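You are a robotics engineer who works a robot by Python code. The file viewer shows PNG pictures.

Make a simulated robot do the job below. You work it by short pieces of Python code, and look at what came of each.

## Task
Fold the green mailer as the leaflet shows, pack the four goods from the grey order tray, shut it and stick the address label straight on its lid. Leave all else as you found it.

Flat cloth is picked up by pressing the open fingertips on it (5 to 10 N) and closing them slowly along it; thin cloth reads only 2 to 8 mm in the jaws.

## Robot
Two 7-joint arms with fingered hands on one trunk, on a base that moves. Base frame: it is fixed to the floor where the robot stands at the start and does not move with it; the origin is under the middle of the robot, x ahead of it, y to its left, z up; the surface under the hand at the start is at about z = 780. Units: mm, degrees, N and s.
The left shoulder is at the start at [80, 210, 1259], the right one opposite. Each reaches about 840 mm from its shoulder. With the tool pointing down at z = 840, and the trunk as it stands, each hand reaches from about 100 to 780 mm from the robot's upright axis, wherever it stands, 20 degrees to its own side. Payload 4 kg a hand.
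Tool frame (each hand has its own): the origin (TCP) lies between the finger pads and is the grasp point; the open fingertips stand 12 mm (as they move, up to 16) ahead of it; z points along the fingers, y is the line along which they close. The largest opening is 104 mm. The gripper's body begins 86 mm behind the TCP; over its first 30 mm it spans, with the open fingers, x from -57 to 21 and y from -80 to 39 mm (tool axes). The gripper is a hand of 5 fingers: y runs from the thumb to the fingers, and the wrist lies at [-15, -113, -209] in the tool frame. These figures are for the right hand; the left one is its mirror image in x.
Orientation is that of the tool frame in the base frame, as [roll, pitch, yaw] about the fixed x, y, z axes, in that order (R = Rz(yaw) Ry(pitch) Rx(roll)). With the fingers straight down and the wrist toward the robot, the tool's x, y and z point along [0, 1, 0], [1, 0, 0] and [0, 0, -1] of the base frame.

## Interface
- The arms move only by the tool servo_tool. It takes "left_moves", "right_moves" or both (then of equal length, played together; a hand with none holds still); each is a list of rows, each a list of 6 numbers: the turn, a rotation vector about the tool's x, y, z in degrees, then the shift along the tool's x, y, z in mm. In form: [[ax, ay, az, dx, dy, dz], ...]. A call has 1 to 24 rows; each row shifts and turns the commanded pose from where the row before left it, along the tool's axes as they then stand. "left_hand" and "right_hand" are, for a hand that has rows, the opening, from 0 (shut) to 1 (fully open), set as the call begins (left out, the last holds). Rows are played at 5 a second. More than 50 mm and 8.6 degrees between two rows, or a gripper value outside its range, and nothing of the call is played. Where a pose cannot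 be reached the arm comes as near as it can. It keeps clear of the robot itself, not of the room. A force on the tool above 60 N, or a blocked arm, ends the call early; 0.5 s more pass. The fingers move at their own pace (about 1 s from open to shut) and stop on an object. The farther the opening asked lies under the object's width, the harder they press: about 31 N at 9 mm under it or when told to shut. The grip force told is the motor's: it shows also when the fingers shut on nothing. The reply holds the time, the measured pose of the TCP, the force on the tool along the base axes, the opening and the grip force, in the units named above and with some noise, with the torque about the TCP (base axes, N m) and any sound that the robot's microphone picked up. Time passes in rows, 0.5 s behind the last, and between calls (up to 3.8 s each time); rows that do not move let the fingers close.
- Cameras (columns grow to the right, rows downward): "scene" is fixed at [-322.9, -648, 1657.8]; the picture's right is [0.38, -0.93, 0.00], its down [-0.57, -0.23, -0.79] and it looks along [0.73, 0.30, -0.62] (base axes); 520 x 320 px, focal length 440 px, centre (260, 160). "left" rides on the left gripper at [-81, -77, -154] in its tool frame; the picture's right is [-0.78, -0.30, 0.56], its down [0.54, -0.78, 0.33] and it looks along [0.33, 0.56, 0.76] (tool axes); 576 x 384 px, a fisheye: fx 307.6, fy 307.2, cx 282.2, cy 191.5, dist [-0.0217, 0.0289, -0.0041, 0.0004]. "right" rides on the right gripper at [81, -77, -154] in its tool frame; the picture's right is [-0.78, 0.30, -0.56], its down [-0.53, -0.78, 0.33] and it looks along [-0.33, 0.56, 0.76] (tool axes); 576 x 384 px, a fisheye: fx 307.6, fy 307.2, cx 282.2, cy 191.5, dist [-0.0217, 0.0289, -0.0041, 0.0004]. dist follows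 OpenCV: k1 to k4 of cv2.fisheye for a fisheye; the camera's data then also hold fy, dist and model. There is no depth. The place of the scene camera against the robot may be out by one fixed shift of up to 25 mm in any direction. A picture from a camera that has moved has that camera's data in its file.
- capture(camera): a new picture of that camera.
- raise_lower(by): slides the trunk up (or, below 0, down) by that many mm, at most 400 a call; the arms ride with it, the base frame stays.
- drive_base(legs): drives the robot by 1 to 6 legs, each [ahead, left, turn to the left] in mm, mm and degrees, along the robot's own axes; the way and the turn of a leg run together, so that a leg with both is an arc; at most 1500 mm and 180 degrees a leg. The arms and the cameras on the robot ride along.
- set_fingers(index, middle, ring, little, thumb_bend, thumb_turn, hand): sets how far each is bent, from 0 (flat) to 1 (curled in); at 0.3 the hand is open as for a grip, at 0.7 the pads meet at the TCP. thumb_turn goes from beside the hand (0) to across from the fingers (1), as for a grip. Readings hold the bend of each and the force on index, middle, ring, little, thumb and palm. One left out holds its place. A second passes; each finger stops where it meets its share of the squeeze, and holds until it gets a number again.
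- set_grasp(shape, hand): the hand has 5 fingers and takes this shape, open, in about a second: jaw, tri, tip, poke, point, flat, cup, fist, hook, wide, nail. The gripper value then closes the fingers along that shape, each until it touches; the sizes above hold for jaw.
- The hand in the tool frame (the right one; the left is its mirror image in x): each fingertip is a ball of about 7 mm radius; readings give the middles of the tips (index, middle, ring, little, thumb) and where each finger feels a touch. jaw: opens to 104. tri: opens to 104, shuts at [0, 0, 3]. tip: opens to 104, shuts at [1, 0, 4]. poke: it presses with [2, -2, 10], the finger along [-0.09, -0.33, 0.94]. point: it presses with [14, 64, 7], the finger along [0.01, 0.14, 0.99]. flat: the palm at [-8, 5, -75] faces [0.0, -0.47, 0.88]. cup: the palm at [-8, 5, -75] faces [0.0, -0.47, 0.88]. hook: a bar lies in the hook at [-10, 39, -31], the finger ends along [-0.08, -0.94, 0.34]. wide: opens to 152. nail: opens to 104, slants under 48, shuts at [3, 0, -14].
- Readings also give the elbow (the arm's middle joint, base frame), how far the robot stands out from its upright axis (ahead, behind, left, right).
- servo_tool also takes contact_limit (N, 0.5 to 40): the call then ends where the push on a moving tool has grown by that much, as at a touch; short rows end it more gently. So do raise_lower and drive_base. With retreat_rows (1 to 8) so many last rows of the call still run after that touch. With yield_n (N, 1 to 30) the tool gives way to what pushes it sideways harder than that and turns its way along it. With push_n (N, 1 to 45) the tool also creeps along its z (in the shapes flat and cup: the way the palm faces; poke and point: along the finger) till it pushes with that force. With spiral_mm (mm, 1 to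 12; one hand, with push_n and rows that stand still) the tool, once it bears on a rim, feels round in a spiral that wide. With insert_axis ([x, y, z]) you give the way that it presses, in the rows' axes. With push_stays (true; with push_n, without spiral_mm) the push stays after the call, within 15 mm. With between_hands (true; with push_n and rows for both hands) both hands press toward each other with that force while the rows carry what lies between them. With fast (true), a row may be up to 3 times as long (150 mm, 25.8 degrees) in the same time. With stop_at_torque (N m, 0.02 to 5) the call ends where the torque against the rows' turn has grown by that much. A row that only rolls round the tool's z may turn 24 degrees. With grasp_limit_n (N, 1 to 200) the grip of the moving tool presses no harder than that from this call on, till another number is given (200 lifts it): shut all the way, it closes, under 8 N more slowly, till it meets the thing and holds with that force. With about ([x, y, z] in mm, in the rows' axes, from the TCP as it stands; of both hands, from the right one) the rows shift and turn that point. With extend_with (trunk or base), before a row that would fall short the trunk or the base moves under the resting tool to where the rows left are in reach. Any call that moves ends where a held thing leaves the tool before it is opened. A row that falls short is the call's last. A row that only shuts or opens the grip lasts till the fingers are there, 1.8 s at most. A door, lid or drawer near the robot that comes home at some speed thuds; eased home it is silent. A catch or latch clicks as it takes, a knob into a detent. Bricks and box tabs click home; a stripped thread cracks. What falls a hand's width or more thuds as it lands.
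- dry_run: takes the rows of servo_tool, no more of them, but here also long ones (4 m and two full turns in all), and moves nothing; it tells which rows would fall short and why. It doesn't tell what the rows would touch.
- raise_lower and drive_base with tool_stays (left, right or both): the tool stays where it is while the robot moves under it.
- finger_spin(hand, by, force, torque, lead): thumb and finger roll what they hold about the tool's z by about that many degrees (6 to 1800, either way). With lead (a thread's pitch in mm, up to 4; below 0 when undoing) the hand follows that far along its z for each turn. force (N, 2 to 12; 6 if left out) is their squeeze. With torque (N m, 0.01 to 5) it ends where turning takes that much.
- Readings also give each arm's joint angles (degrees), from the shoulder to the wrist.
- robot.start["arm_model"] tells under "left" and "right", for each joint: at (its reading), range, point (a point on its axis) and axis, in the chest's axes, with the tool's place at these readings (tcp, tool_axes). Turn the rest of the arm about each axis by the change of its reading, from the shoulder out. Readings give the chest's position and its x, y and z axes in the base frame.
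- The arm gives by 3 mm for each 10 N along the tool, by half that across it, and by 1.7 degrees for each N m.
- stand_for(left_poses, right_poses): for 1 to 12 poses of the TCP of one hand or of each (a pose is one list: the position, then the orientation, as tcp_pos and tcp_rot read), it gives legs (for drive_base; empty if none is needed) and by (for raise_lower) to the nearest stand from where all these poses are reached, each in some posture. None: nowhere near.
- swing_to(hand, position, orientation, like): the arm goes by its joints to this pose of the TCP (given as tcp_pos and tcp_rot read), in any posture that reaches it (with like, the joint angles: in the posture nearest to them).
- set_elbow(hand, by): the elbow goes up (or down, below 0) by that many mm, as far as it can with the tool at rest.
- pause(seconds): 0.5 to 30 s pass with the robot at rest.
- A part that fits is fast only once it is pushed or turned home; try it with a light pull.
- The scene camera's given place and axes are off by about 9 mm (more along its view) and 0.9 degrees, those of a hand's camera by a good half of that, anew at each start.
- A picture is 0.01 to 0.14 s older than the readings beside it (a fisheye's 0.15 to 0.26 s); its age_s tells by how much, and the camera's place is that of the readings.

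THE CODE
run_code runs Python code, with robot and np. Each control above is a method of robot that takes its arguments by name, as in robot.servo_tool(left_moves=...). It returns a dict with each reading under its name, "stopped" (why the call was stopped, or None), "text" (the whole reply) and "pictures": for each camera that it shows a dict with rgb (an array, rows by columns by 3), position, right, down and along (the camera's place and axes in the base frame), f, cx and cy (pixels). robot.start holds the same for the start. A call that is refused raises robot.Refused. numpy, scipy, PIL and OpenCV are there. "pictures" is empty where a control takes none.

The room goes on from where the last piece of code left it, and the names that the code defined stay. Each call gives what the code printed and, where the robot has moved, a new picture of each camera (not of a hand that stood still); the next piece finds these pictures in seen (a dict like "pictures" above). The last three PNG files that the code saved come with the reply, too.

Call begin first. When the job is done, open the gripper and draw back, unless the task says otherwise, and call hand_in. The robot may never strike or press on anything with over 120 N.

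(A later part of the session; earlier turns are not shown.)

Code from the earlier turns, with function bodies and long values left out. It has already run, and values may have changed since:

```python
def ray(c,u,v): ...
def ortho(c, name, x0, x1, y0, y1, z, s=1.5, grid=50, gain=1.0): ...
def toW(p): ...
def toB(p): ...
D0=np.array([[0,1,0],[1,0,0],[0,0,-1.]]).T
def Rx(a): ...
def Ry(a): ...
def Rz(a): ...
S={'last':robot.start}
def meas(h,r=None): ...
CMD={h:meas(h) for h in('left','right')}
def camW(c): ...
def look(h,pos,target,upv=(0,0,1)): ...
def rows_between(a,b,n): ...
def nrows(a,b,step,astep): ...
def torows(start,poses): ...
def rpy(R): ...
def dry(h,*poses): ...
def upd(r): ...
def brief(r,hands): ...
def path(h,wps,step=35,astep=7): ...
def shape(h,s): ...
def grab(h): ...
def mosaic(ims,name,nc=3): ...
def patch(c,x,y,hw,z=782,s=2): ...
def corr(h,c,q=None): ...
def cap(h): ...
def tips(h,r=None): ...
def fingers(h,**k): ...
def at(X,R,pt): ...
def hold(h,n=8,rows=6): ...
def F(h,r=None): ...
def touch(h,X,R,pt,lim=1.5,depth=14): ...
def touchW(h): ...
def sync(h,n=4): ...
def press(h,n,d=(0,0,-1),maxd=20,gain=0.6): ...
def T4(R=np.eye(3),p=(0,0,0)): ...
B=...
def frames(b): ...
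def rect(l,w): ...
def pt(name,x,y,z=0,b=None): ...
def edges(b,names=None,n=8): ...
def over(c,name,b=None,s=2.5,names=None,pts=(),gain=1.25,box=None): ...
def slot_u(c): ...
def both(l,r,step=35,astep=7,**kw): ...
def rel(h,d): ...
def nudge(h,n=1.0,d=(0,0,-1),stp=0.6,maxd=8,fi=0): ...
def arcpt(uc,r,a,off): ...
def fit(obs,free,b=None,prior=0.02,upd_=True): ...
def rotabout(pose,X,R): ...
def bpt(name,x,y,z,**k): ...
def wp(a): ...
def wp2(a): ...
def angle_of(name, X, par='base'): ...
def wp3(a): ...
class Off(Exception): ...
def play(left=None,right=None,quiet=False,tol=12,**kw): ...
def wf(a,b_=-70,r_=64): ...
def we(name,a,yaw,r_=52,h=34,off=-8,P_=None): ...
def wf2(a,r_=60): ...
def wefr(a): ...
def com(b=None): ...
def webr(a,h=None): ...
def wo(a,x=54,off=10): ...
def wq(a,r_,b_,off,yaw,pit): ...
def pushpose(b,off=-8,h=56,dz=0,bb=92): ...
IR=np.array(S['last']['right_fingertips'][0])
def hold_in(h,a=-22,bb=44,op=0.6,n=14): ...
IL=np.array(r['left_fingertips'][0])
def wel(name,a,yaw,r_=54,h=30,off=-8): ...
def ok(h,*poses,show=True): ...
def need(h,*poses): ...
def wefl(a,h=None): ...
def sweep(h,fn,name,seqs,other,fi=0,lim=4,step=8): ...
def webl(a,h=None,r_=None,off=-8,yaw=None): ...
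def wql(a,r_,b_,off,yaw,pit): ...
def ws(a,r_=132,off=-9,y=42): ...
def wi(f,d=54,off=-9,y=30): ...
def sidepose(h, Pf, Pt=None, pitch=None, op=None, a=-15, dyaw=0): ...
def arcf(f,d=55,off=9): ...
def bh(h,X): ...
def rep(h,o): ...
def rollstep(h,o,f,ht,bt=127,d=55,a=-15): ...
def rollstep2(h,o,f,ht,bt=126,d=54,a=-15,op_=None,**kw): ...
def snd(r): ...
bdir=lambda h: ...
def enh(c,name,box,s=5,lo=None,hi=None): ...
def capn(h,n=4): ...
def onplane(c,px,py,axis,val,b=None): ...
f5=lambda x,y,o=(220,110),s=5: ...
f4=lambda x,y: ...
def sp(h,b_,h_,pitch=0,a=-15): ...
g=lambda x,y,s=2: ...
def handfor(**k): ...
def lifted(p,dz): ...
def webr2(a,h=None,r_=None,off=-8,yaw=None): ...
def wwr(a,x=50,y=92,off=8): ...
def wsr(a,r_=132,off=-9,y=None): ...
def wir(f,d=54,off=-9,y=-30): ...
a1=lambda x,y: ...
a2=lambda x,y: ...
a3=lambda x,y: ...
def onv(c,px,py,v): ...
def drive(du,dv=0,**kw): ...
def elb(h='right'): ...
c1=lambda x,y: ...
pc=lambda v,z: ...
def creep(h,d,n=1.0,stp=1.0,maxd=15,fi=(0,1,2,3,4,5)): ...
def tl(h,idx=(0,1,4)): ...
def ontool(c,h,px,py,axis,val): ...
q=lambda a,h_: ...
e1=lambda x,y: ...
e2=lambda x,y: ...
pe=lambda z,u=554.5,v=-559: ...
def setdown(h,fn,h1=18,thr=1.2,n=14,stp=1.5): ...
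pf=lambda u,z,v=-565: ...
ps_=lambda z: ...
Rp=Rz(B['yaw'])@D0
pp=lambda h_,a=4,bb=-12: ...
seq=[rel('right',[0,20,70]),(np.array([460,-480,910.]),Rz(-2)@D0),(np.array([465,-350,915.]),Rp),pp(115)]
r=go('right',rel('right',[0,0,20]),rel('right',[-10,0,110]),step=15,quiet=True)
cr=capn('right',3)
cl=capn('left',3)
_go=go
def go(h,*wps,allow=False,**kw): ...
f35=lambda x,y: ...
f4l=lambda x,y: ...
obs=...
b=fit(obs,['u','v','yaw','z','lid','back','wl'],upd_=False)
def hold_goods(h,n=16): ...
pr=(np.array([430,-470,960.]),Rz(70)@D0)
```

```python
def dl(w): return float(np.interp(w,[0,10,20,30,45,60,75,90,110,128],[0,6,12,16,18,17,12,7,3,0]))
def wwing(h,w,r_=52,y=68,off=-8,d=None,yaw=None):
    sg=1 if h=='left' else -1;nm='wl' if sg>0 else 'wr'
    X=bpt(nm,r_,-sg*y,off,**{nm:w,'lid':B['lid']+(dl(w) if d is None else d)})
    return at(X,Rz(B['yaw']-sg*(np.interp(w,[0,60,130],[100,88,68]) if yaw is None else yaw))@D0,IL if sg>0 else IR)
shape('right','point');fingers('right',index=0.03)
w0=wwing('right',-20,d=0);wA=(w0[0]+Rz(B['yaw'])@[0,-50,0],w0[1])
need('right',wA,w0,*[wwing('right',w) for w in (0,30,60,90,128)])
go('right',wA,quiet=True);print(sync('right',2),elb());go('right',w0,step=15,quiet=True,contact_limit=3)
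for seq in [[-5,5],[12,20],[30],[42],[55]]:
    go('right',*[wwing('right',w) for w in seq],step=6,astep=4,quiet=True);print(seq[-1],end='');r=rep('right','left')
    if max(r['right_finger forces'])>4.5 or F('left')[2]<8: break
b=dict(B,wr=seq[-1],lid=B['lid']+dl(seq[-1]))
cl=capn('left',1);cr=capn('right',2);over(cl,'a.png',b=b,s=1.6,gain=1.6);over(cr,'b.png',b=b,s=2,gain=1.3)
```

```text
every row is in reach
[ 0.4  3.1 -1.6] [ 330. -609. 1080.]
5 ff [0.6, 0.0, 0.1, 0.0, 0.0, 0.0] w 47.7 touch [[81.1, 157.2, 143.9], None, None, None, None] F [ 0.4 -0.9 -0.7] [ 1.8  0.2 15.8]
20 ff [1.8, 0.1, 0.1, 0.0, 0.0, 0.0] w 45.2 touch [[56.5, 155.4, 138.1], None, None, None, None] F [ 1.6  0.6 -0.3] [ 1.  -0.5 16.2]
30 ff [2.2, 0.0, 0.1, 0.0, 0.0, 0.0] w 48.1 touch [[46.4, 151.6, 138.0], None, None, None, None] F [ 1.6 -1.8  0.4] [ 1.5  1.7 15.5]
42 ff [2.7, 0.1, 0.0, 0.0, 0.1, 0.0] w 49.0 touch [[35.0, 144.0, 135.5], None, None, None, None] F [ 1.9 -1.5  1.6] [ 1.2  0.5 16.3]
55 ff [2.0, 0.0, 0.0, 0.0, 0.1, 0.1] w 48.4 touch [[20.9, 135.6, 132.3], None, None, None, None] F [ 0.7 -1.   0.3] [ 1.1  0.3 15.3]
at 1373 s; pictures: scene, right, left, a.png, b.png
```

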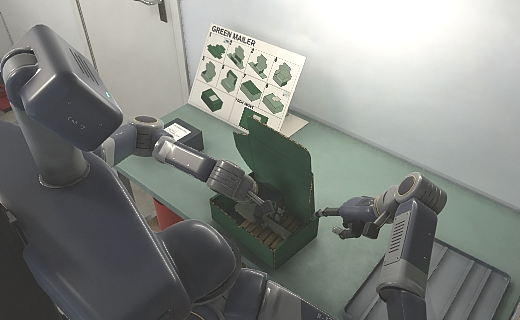

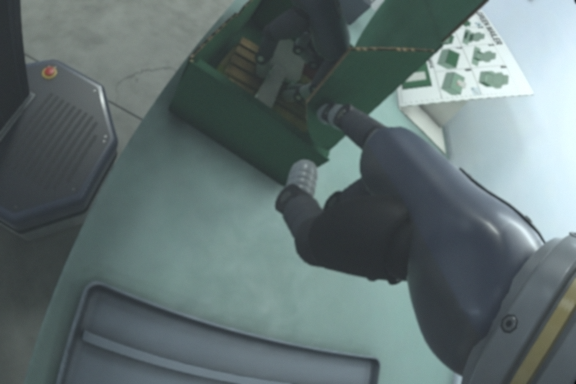

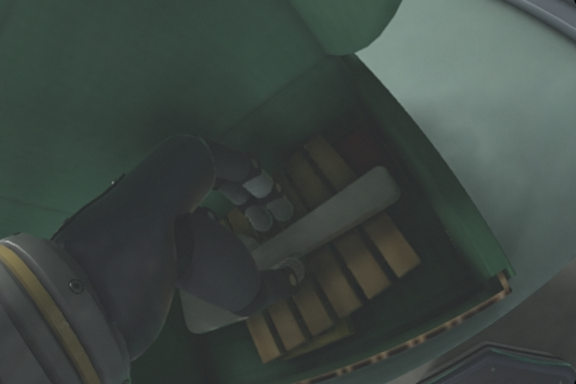

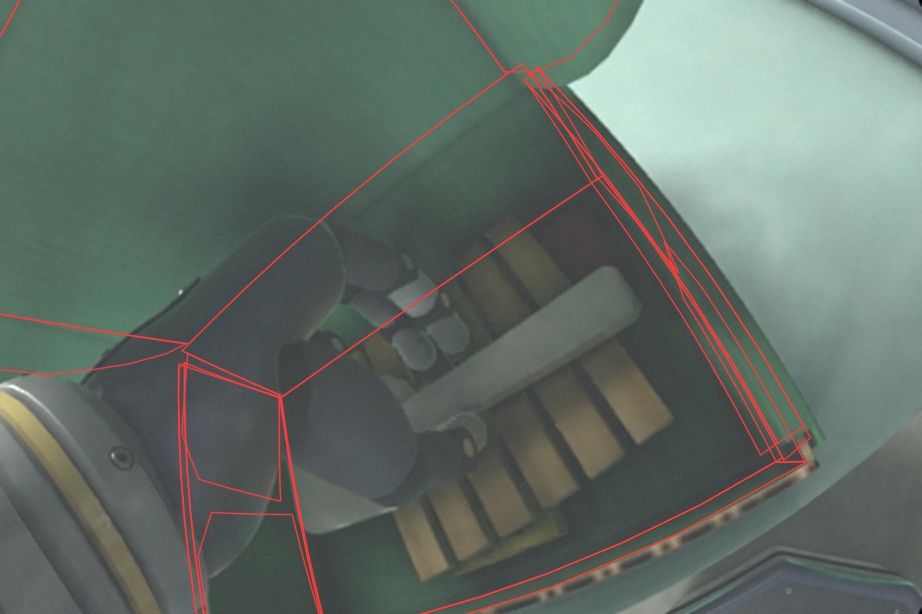

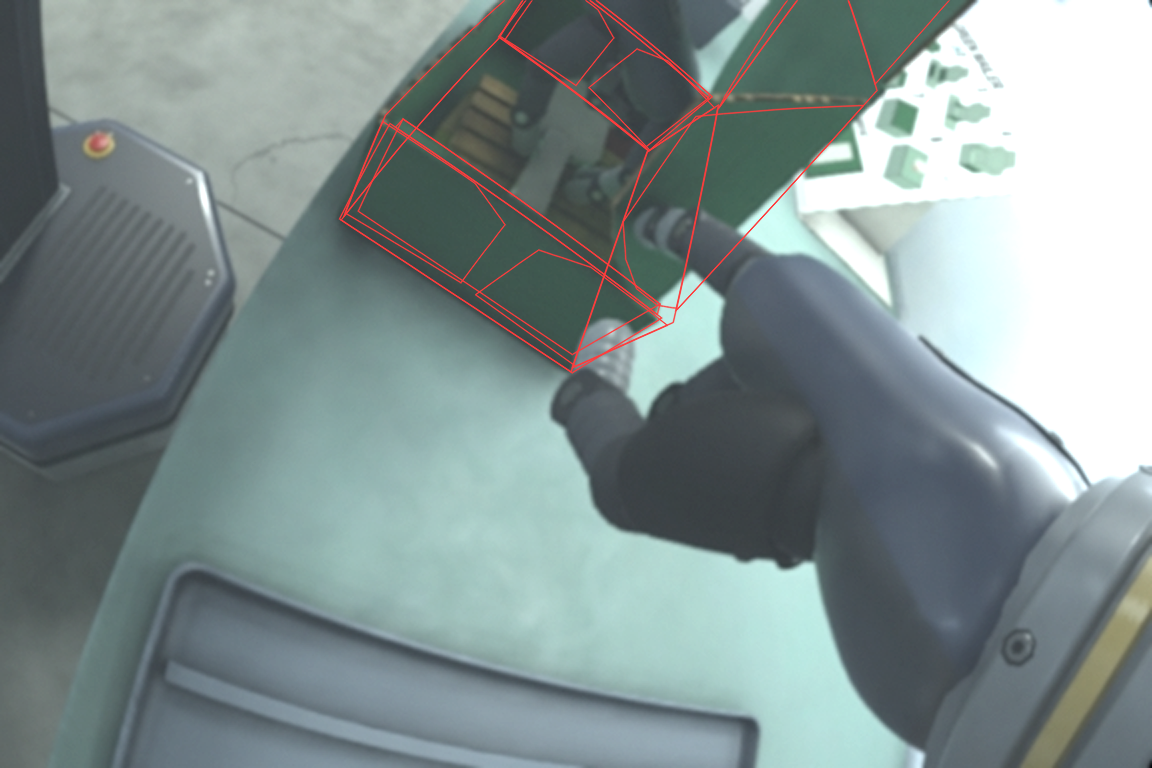

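```python
for seq in [[65],[78],[90],[102],[113],[123]]:
    go('right',*[wwing('right',w) for w in seq],step=6,astep=4,quiet=True);print(seq[-1],end='');r=rep('right','left')
    if max(r['right_finger forces'])>4.5 or F('left')[2]<8: break
b=dict(B,wr=seq[-1],lid=B['lid']+dl(seq[-1]))
cr1=capn('right',1);over(cr1,'a.png',b=b,s=1.6,gain=1.3)
go('right',*[wwing('right',w,d=0) for w in (112,100,90,78)],step=8,quiet=True)
go('right',(CMD['right'][0]+Rz(B['yaw'])@[-10,-50,20],CMD['right'][1]),quiet=True)
b=dict(B,wr=90)
cl=capn('left',2);cr=capn('right',2);over(cl,'c.png',b=b,s=1.6,gain=1.6);over(cr,'b.png',b=b,s=2,gain=1.3)
```

```text
65 ff [1.7, 0.1, 0.0, 0.0, 0.1, 0.1] w 50.7 touch [[22.3, 126.2, 136.9], None, None, None, None] F [-0.1 -2.4  0.7] [ 2.   0.4 14.4]
78 ff [1.9, 0.0, 0.0, 0.0, 0.0, 0.0] w 48.0 touch [[23.2, 118.1, 138.2], None, None, None, None] F [ 0.8 -2.2 -0.4] [-0.6  0.4 16.6]
90 ff [1.7, 0.1, 0.0, 0.1, 0.1, 0.0] w 47.6 touch [[21.4, 107.8, 141.6], None, None, None, None] F [-0.5 -0.9  0.4] [ 1.7  0.3 14.6]
102 ff [1.7, 0.0, 0.1, 0.0, 0.0, 0.0] w 48.0 touch [[34.2, 97.7, 144.0], None, None, None, None] F [ 0.4 -2.2  0.1] [ 0.6  1.5 16.1]
113 ff [1.7, 0.0, 0.0, 0.0, 0.0, 0.1] w 46.9 touch [[33.2, 87.9, 143.8], None, None, None, None] F [-0.7 -1.9  0.9] [ 1.7 -0.3 16.5]
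123 ff [2.1, 0.0, 0.0, 0.1, 0.0, 0.1] w 48.5 touch [[42.5, 80.4, 148.5], None, None, None, None] F [-2.5 -1.4 -0.2] [ 0.2  1.  16.6]
at 1386 s; pictures: scene, right, a.png, c.png, b.png
```

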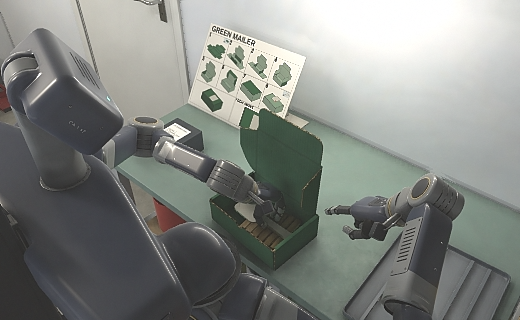

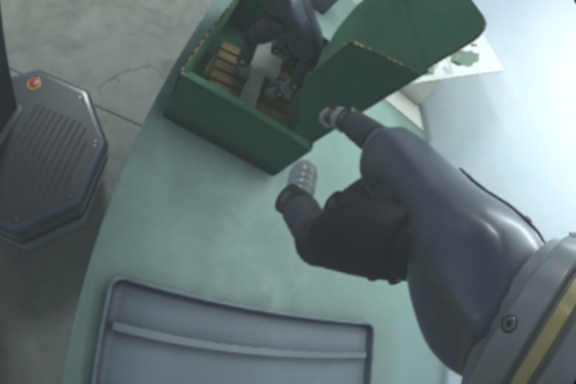

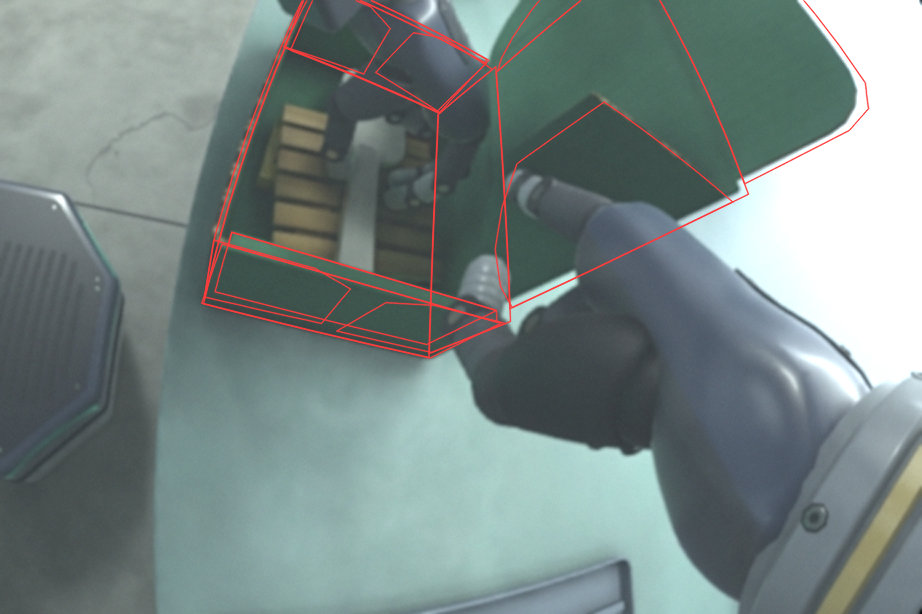

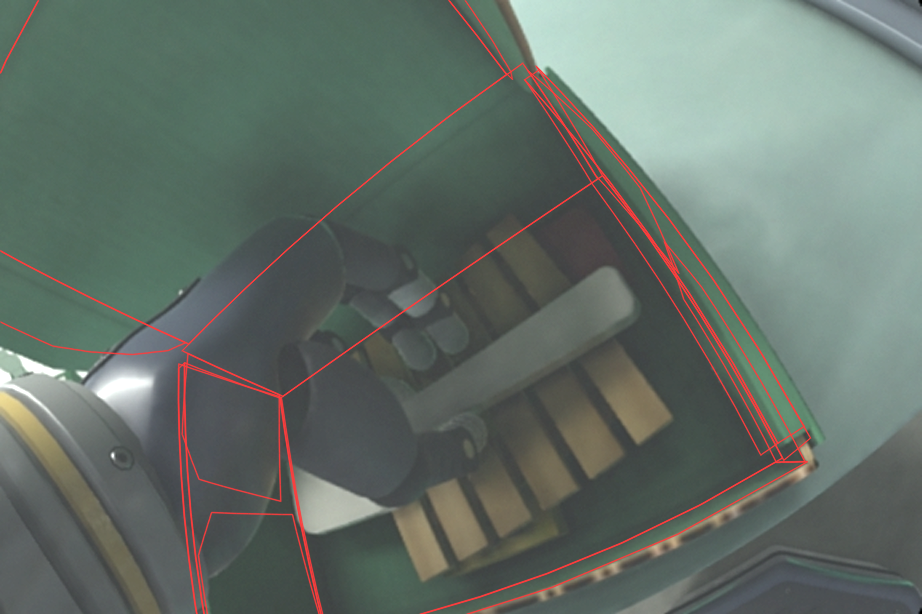

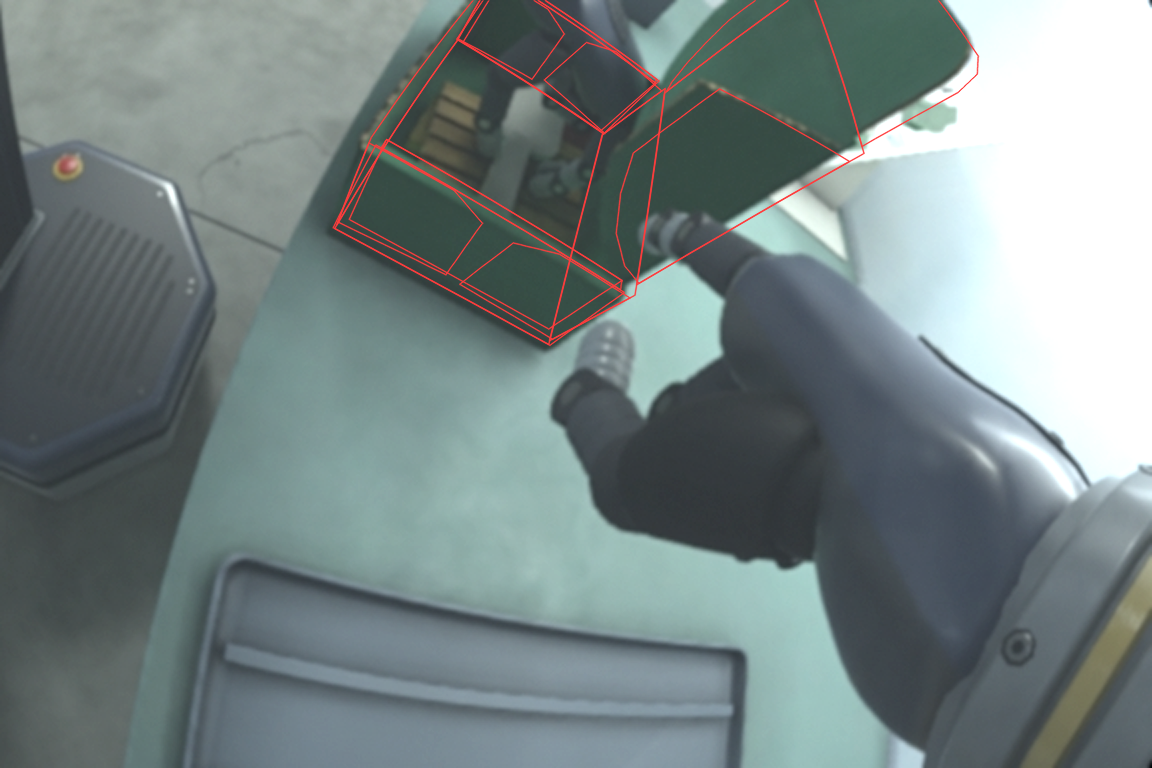

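```python
CMD['left']=meas('left')
r=go('left',rel('left',[0,0,20]),rel('left',[-15,0,115]),step=15,quiet=True,allow=True)
if r['stopped']: go('left',rel('left',[-15,0,110]),step=15,quiet=True)
pl=(np.array([370,0,950.]),Rz(-45)@D0);go('left',pl,quiet=True);sync('left',2)
shape('right','tri')
pr=(np.array([380,-385,915.]),Rz(10)@Ry(-25)@D0)
pm=(np.array([420,-470,940.]),Rz(50)@D0)
need('right',pm,pr);go('right',pm,pr,quiet=True);sync('right',2);print(elb())
B['wr']=90;B['lid']=5;B['back']=86
cl=capn('left',3);cr=capn('right',3);over(cl,'a.png',s=2,gain=1.5);over(cr,'b.png',s=2,gain=1.4)
```

```text
t=1387 stop=stopped in row 3 (left hand): the held thing left the tool; the commanded pose is now the measured one
  left: p=[ 490.7 -214.2  820.1] err=[  14.5    0.8 -110.9] F=[ 0.1 -0.2  0.6] w=39.6 ff=[0.1, 0.0, 0.0, 0.0, 0.0, 0.0]
  > left joints allow a turn about the tool's z of: [220.0, -110.0]
  > stopped in row 3 (left hand): the held thing left the tool; the commanded pose is now the measured one
right hand would fall short: row 2 (row 2: the arm would meet the robot's body; short by 30.0 mm and 14.0 degrees; the last pose is in reach with the trunk moved by 100.0 mm; with extend_with the robot looks for a place from which the rows are in reach)
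Traceback (most recent call last):
  File "code171", line 8, in <module>
    need('right',pm,pr);go('right',pm,pr,quiet=True);sync('right',2);print(elb())
    ~~~~^^^^^^^^^^^^^^^
  File "code85", line 7, in need
    if not ok(h,*poses): raise Off('not reachable')
                         ^^^^^^^^^^^^^^^^^^^^^^^^^^
Off: not reachable
at 1393 s; pictures: scene, right, left
```

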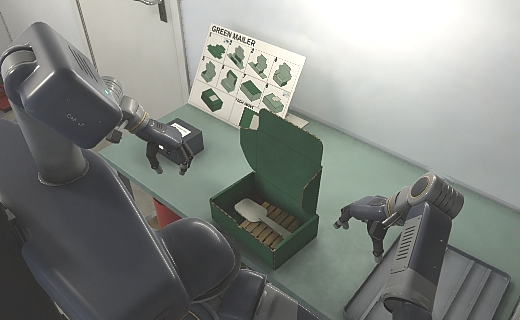

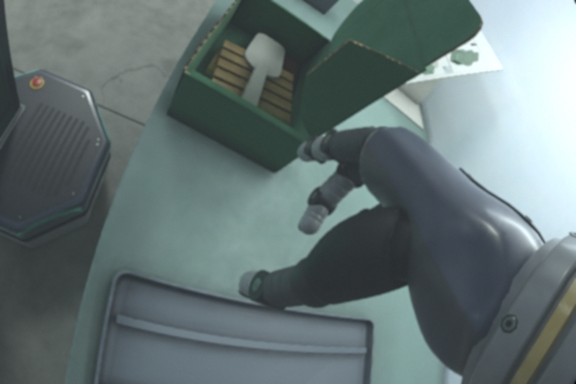

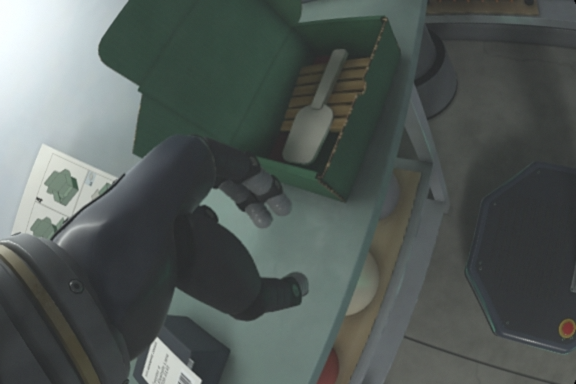

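```python
r=upd(robot.pause(seconds=1));print(r['right_fingertips'],r['right_finger forces'])
pr=(np.array([430,-395,930.]),Rz(5)@Ry(-5)@D0)
pm=(np.array([420,-470,940.]),Rz(50)@D0)
need('right',pm,pr);go('right',pm,pr,quiet=True,right_hand=0.4);sync('right',2);print(elb(),S['last']['right_fingertips'])
B['wr']=90;B['lid']=5;B['back']=86
cl=capn('left',3);cr=capn('right',3);over(cl,'a.png',s=2,gain=1.5);over(cr,'b.png',s=2,gain=1.4)
```

```text
[[8.4, 58.8, 2.2], [-9.1, 58.1, 3.4], [-24.8, -6.9, -56.2], [-36.2, -8.4, -61.6], [0.2, -58.1, 1.6]] [0.0, 0.0, 0.1, 0.1, 0.0, 0.1]
every row is in reach
[ 171. -694. 1113.] [[9.0, 28.3, 4.3], [-9.2, 27.8, 4.3], [-24.7, -6.7, -55.3], [-37.1, -8.4, -62.2], [0.5, -29.5, 2.7]]
at 1398 s; pictures: scene, right, a.png, b.png
```

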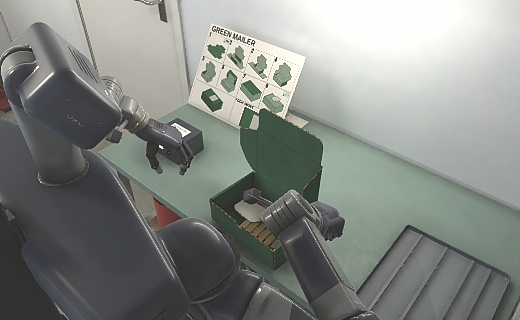

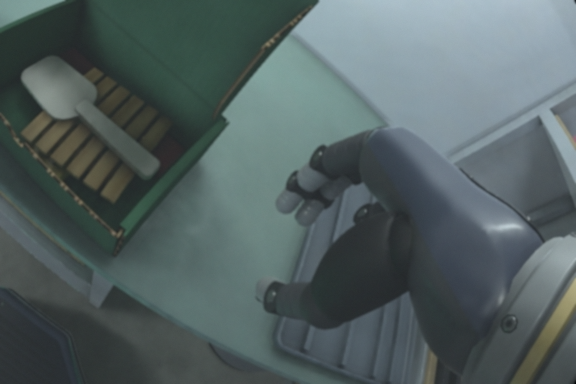

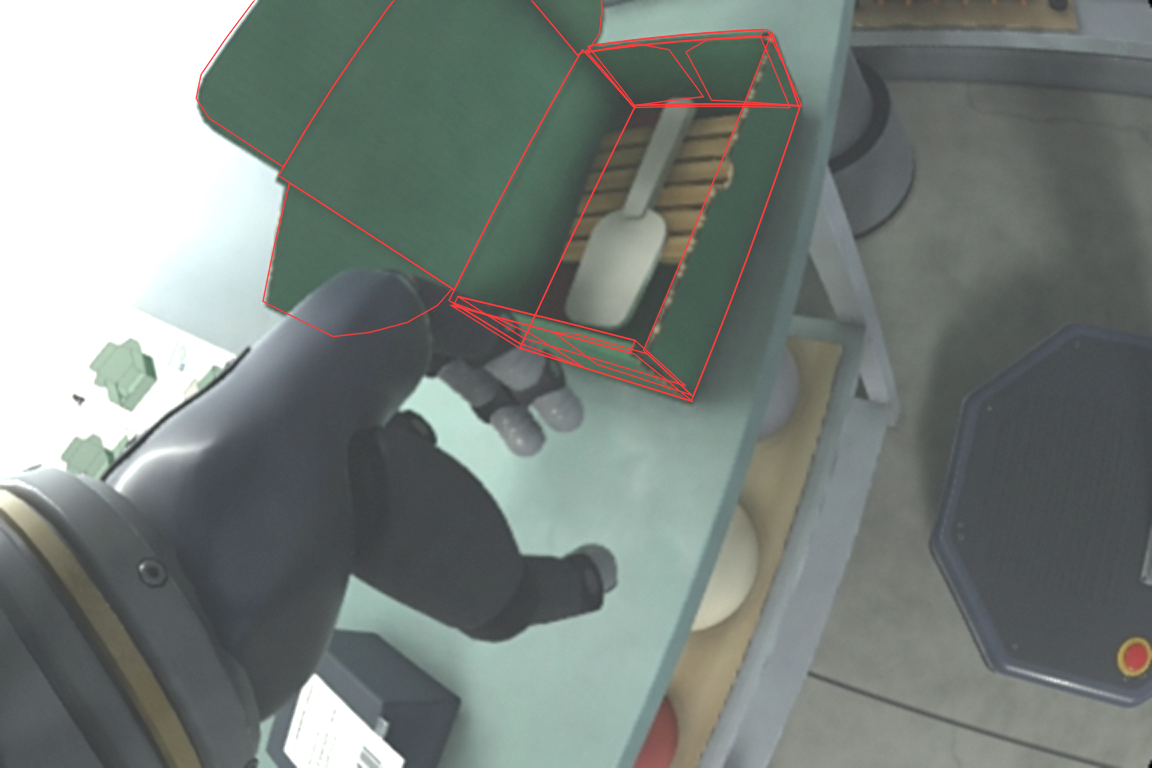

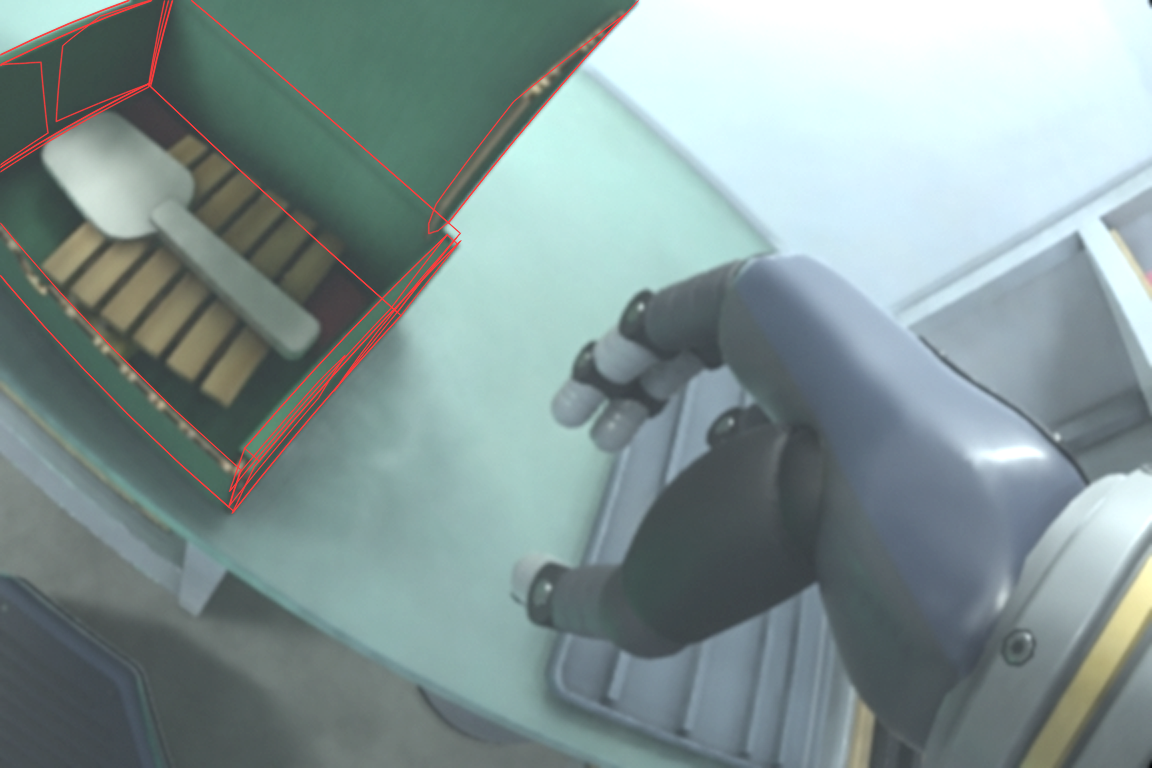

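```python
over(cr,'a.png',s=7,gain=1.5,box=(170,0,330,150),b=False)
print('cam',bh('left',cr['position']))
f7=lambda x,y:f5(x,y,(170,0),7)
```

```text
cam [-146.7, -133.4, 289.5]
at 1398 s; pictures: a.png
```

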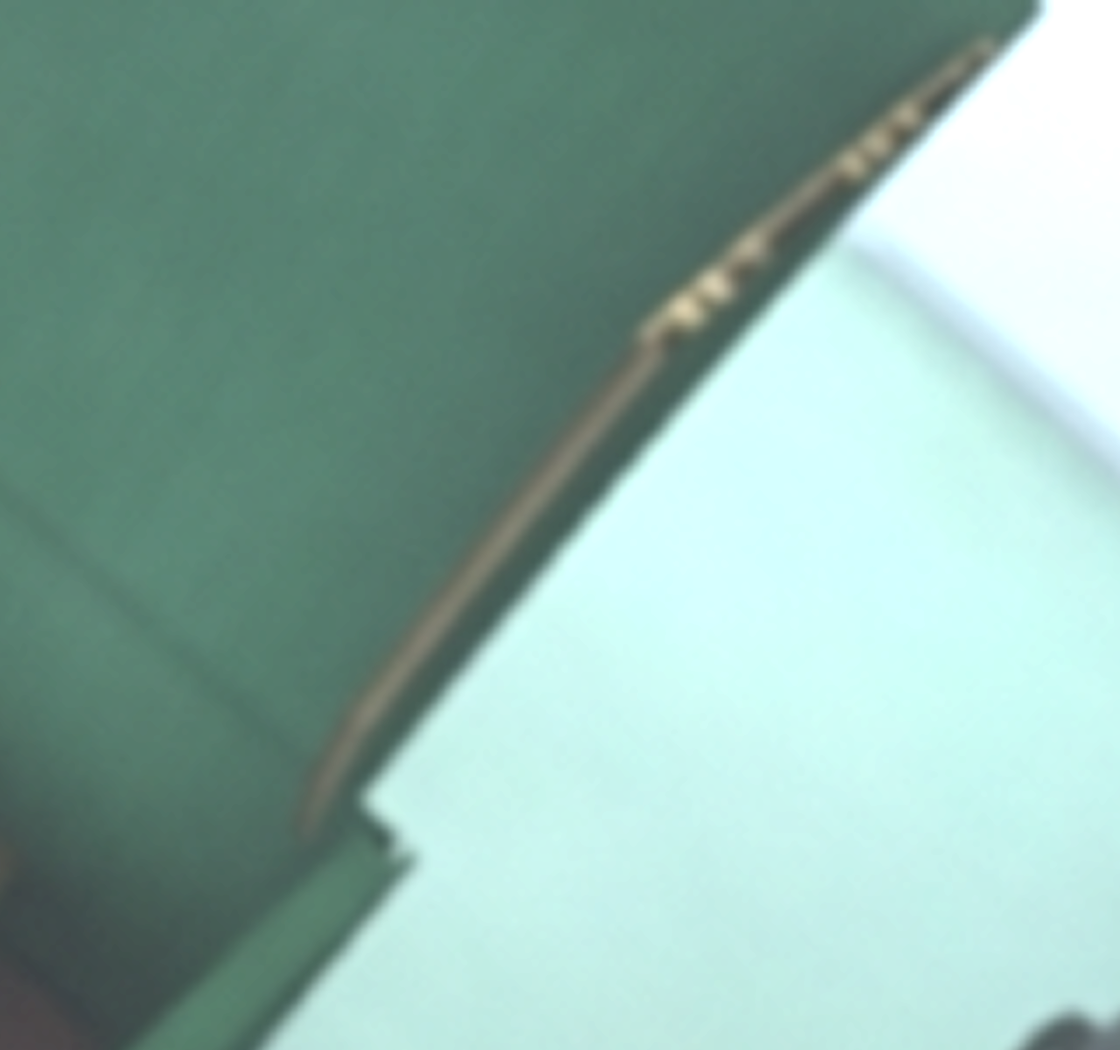

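```python
def onpanel(c,px,py,name,axis,val,b=None):
    Ti=np.linalg.inv(frames(b or B)[name]);o=(Ti@np.r_[c['position'],1])[:3];d=Ti[:3,:3]@ray(c,px,py)
    t=(val-o[axis])/d[axis];return np.round(o+t*d,1)
# lid frame: x along lid, y = b, z inner normal
print('wing tip corner',onpanel(cr,*f7(655,338),'lid',2,65),'wing edge',onpanel(cr,*f7(520,500),'lid',2,65),onpanel(cr,*f7(400,665),'lid',2,60),'low',onpanel(cr,*f7(312,820),'lid',2,25))
print('lid edge',[onpanel(cr,*f7(*q_),'lid',2,-1) for q_ in[(362,795),(600,510),(850,232),(1043,12)]])
print('spine in',[onplane(cr,*f7(*q_),2,77) for q_ in[(130,1045),(320,845)]],'out',[onplane(cr,*f7(*q_),2,76) for q_ in[(265,1045),(415,858)]])
```

```text
wing tip corner [ 123.4 -108.7   65. ] wing edge [ 101.2 -108.3   65. ] [  72.2 -108.    60. ] low [  10.5 -105.4   25. ]
lid edge [array([  -5.6, -105.6,   -1. ]), array([  60.1, -106.9,   -1. ]), array([ 112.2, -107.9,   -1. ]), array([ 147.3, -107.1,   -1. ])]
spine in [array([  15., -109.,   77.]), array([  62.3, -107.6,   77. ])] out [array([  30.1, -121.3,   76. ]), array([  73.9, -118.2,   76. ])]
at 1398 s; pictures: none, as the robot has not moved
```

```python
B['wr']=88;B['wl']=-5
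pl=(np.array([450,110,985.]),Rz(-70)@D0);need('left',pl);go('left',pl,quiet=True)
go('right',(np.array([430,-280,935.]),Rz(B['yaw'])@D0),quiet=True)
hold_goods('right');print(elb())
shape('left','point');fingers('left',index=0.03)
w0=wwing('left',-25,d=0);wA=(w0[0]+Rz(B['yaw'])@[0,50,0],w0[1])
wM=(np.array([520,130,960.]),Rz(-88)@D0)
need('left',wM,wA,w0,*[wwing('left',w) for w in (0,30,60,90,128)])
go('left',wM,wA,quiet=True);print(sync('left',2),elb('left'),tips('left')[0]);go('left',w0,step=15,quiet=True,contact_limit=3)
cl=capn('left',2);over(cl,'a.png',s=2,gain=1.4)
```

```text
every row is in reach
every row is in reach
t=1411 stop=stopped in row 7 (right hand): the force on the tool changed by as much as was asked; the commanded pose now lies on the row's line, as far along as the tool got
  right: p=[ 490.2 -217.1  817.6] err=[-0.3 -1.6  5.6] F=[-1.2 -0.6  1.4] w=38.9 ff=[0.0, 0.0, 0.1, 0.1, 1.4, 0.0]
  > right joints allow a turn about the tool's z of: [90.0, -60.0]
  > stopped in row 7 (right hand): the force on the tool changed by as much as was asked; the commanded pose now lies on the row's line, as far along as the tool got
t=1414 stop=None
  right: p=[ 491.3 -216.3  817. ] err=[ 1.1  0.8 -0.6] F=[ 0.2 -1.1 15.4] w=40.0 ff=[0.1, 1.3, 0.0, 0.1, 14.3, 0.0]
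  > right joints allow a turn about the tool's z of: [100.0, -60.0]
[None, [29.2, -28.9, 22.6], None, None, [-26.9, -11.4, 23.6]]
[ 388. -521. 1085.]
every row is in reach
[-0.5  1.   0.4] [ 393.  145. 1092.] [613.1  -7.  926.2]
at 1423 s; pictures: scene, right, left, a.png
```

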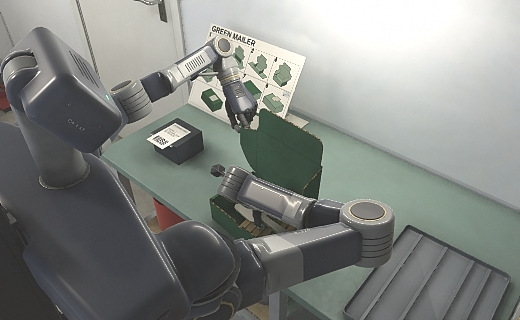

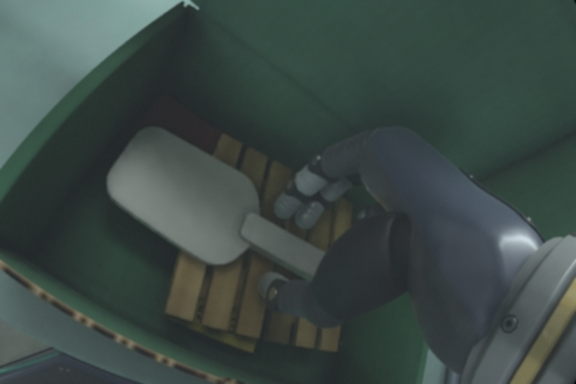

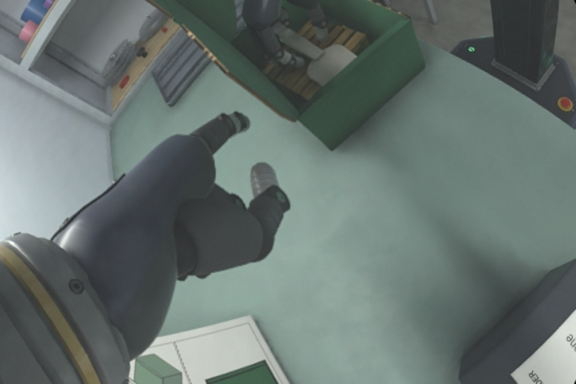

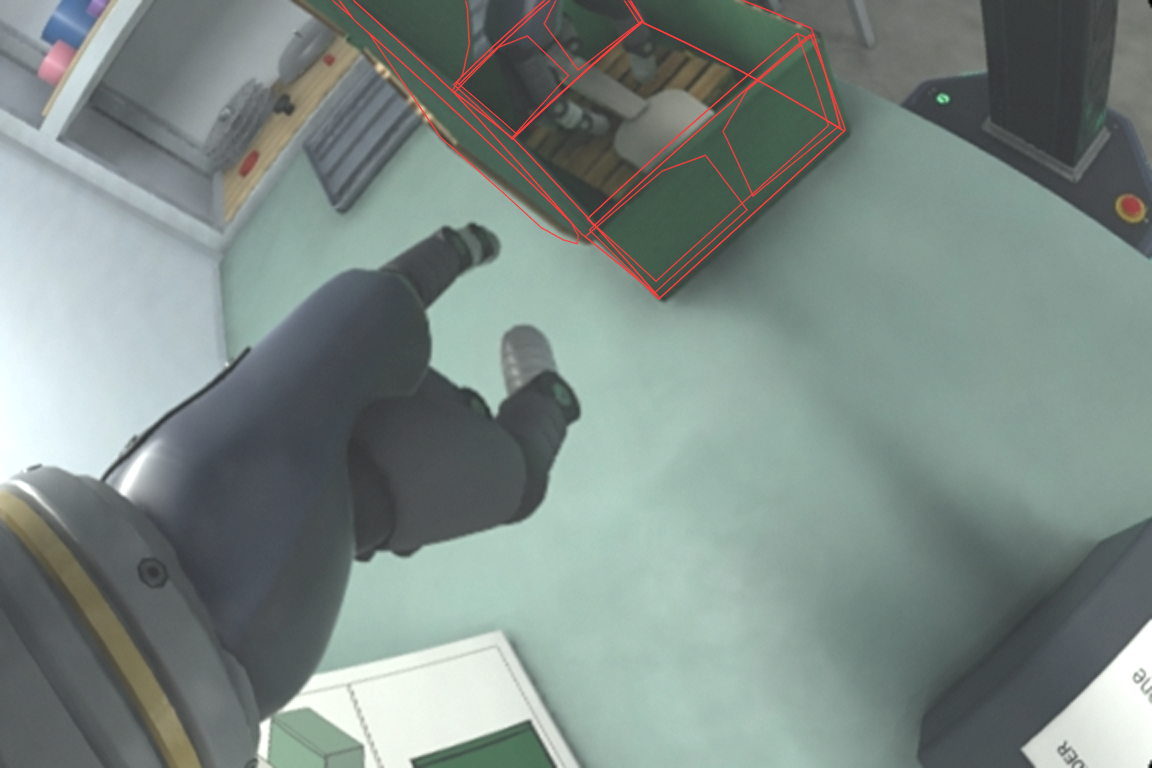

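```python
dd=lambda w:max(dl(w)-4,0)
for seq in [[-10,0,8],[14,20],[30],[42],[55],[66],[78],[90],[102],[113],[122],[127]]:
    go('left',*[wwing('left',w,d=dd(w)) for w in seq],step=6,astep=4,quiet=True);print(seq[-1],end='');r=rep('left','right')
    if max(r['left_finger forces'])>4.5 or F('right')[2]<8: raise Off('force')
b=dict(B,wl=seq[-1])
cl1=capn('left',1);over(cl1,'a.png',b=b,s=1.6,gain=1.3)
go('left',*[wwing('left',w,d=0) for w in (112,100,90,78)],step=8,quiet=True)
go('left',(CMD['left'][0]+Rz(B['yaw'])@[-10,50,20],CMD['left'][1]),quiet=True)
B['wl']=91
cl=capn('left',2);over(cl,'b.png',s=2,gain=1.3)
```

```text
8 ff [1.0, 0.0, 0.1, 0.0, 0.0, 0.0] w 46.7 touch [[74.4, 159.3, 142.3], None, None, None, None] F [ 0.  -0.4  0. ] [-1.7  0.4 17. ]
20 ff [1.4, 0.0, 0.1, 0.0, 0.0, 0.1] w 48.7 touch [[57.2, 151.1, 141.5], None, None, None, None] F [ 1.   0.8 -0.2] [-1.6  0.3 15.8]
30 ff [2.7, 0.1, 0.1, 0.0, 0.0, 0.0] w 44.6 touch [[42.0, 154.0, 134.2], None, None, None, None] F [ 3.6  0.1 -0.8] [-1.7 -0.3 17.5]
42 ff [2.5, 0.1, 0.1, 0.1, 0.0, 0.1] w 46.5 touch [[29.9, 145.6, 131.7], None, None, None, None] F [1.3 2.8 0.4] [-1.2 -0.9 16.6]
55 ff [2.0, 0.0, 0.1, 0.0, 0.0, 0.0] w 46.3 touch [[24.7, 138.2, 131.0], None, None, None, None] F [ 1.3  1.2 -0.3] [-2.   0.  17.1]
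66 ff [1.8, 0.0, 0.1, 0.0, 0.0, 0.0] w 45.1 touch [[17.9, 130.3, 129.0], None, None, None, None] F [ 1.3  1.7 -0.7] [-0.8 -0.3 17.2]
78 ff [1.4, 0.0, 0.1, 0.1, 0.0, 0.0] w 46.2 touch [[20.0, 121.5, 133.3], None, None, None, None] F [-0.4  1.8 -0.8] [-1.5  1.1 15.9]
90 ff [1.6, 0.0, 0.0, 0.0, 0.0, 0.1] w 45.1 touch [[20.4, 109.5, 137.9], None, None, None, None] F [ 0.7  2.  -0.7] [-0.9  0.7 17.9]
102 ff [1.9, 0.0, 0.0, 0.1, 0.0, 0.1] w 46.6 touch [[28.6, 98.5, 141.9], None, None, None, None] F [-1.1  2.   0.4] [-1.1 -0.4 16.6]
113 ff [1.9, 0.0, 0.0, 0.1, 0.0, 0.0] w 48.2 touch [[35.9, 89.3, 144.1], None, None, None, None] F [-0.8  1.7 -0.1] [-1.6  0.2 16.8]
122 ff [1.5, 0.1, 0.0, 0.1, 0.0, 0.1] w 44.6 touch [[32.7, 81.3, 139.6], None, None, None, None] F [0.2 1.  0.9] [-0.7 -0.4 17.1]
127 ff [1.7, 0.0, 0.0, 0.1, 0.0, 0.1] w 44.2 touch [[35.5, 78.6, 138.3], None, None, None, None] F [-1.5  0.6  0. ] [-0.7 -0.4 17.6]
at 1448 s; pictures: scene, left, a.png, b.png
```

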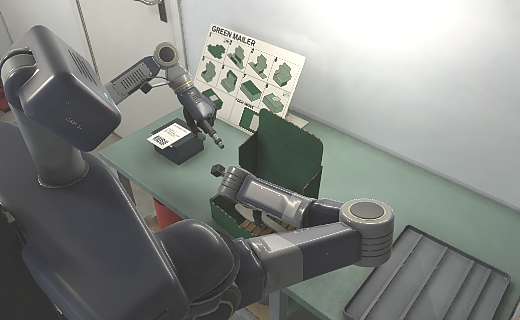

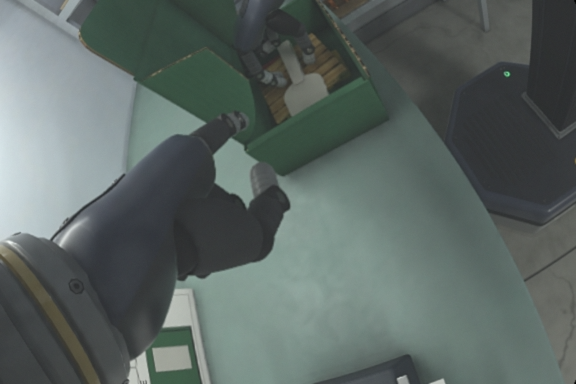

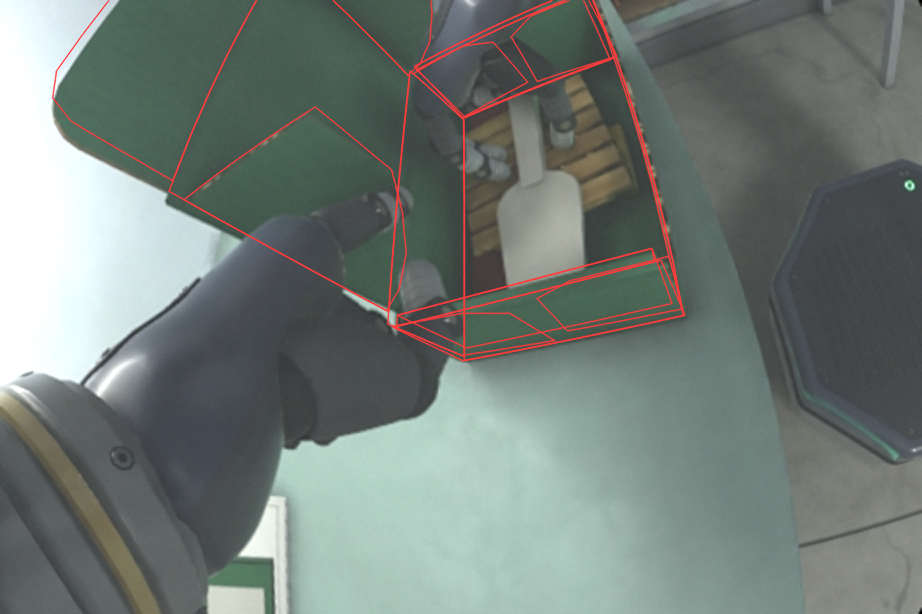

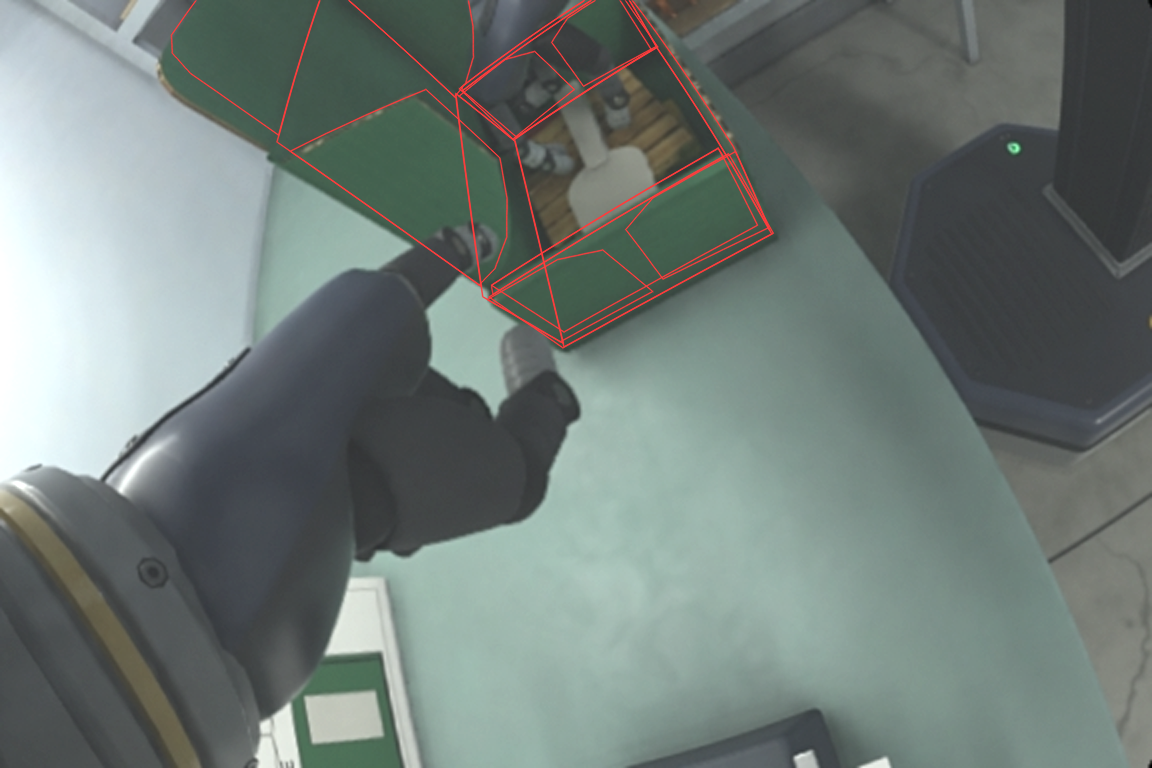

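```python
shape('left','tri')
pl=(pt('base',-45,205,150),Rz(B['yaw']-8)@Ry(-5)@D0)
pm=(np.array([470,90,960.]),Rz(-55)@D0)
need('left',pm,pl);go('left',pm,pl,quiet=True,left_hand=0.4);sync('left',2)
cl=capn('left',3);print(bh('left',cl['position']));over(cl,'b.png',s=2,gain=1.3);over(cl,'a.png',s=7,gain=1.5,box=(240,0,400,150),b=False)
```

```text
every row is in reach
[-152.9, 135.9, 300.1]
at 1453 s; pictures: scene, left, b.png, a.png
```

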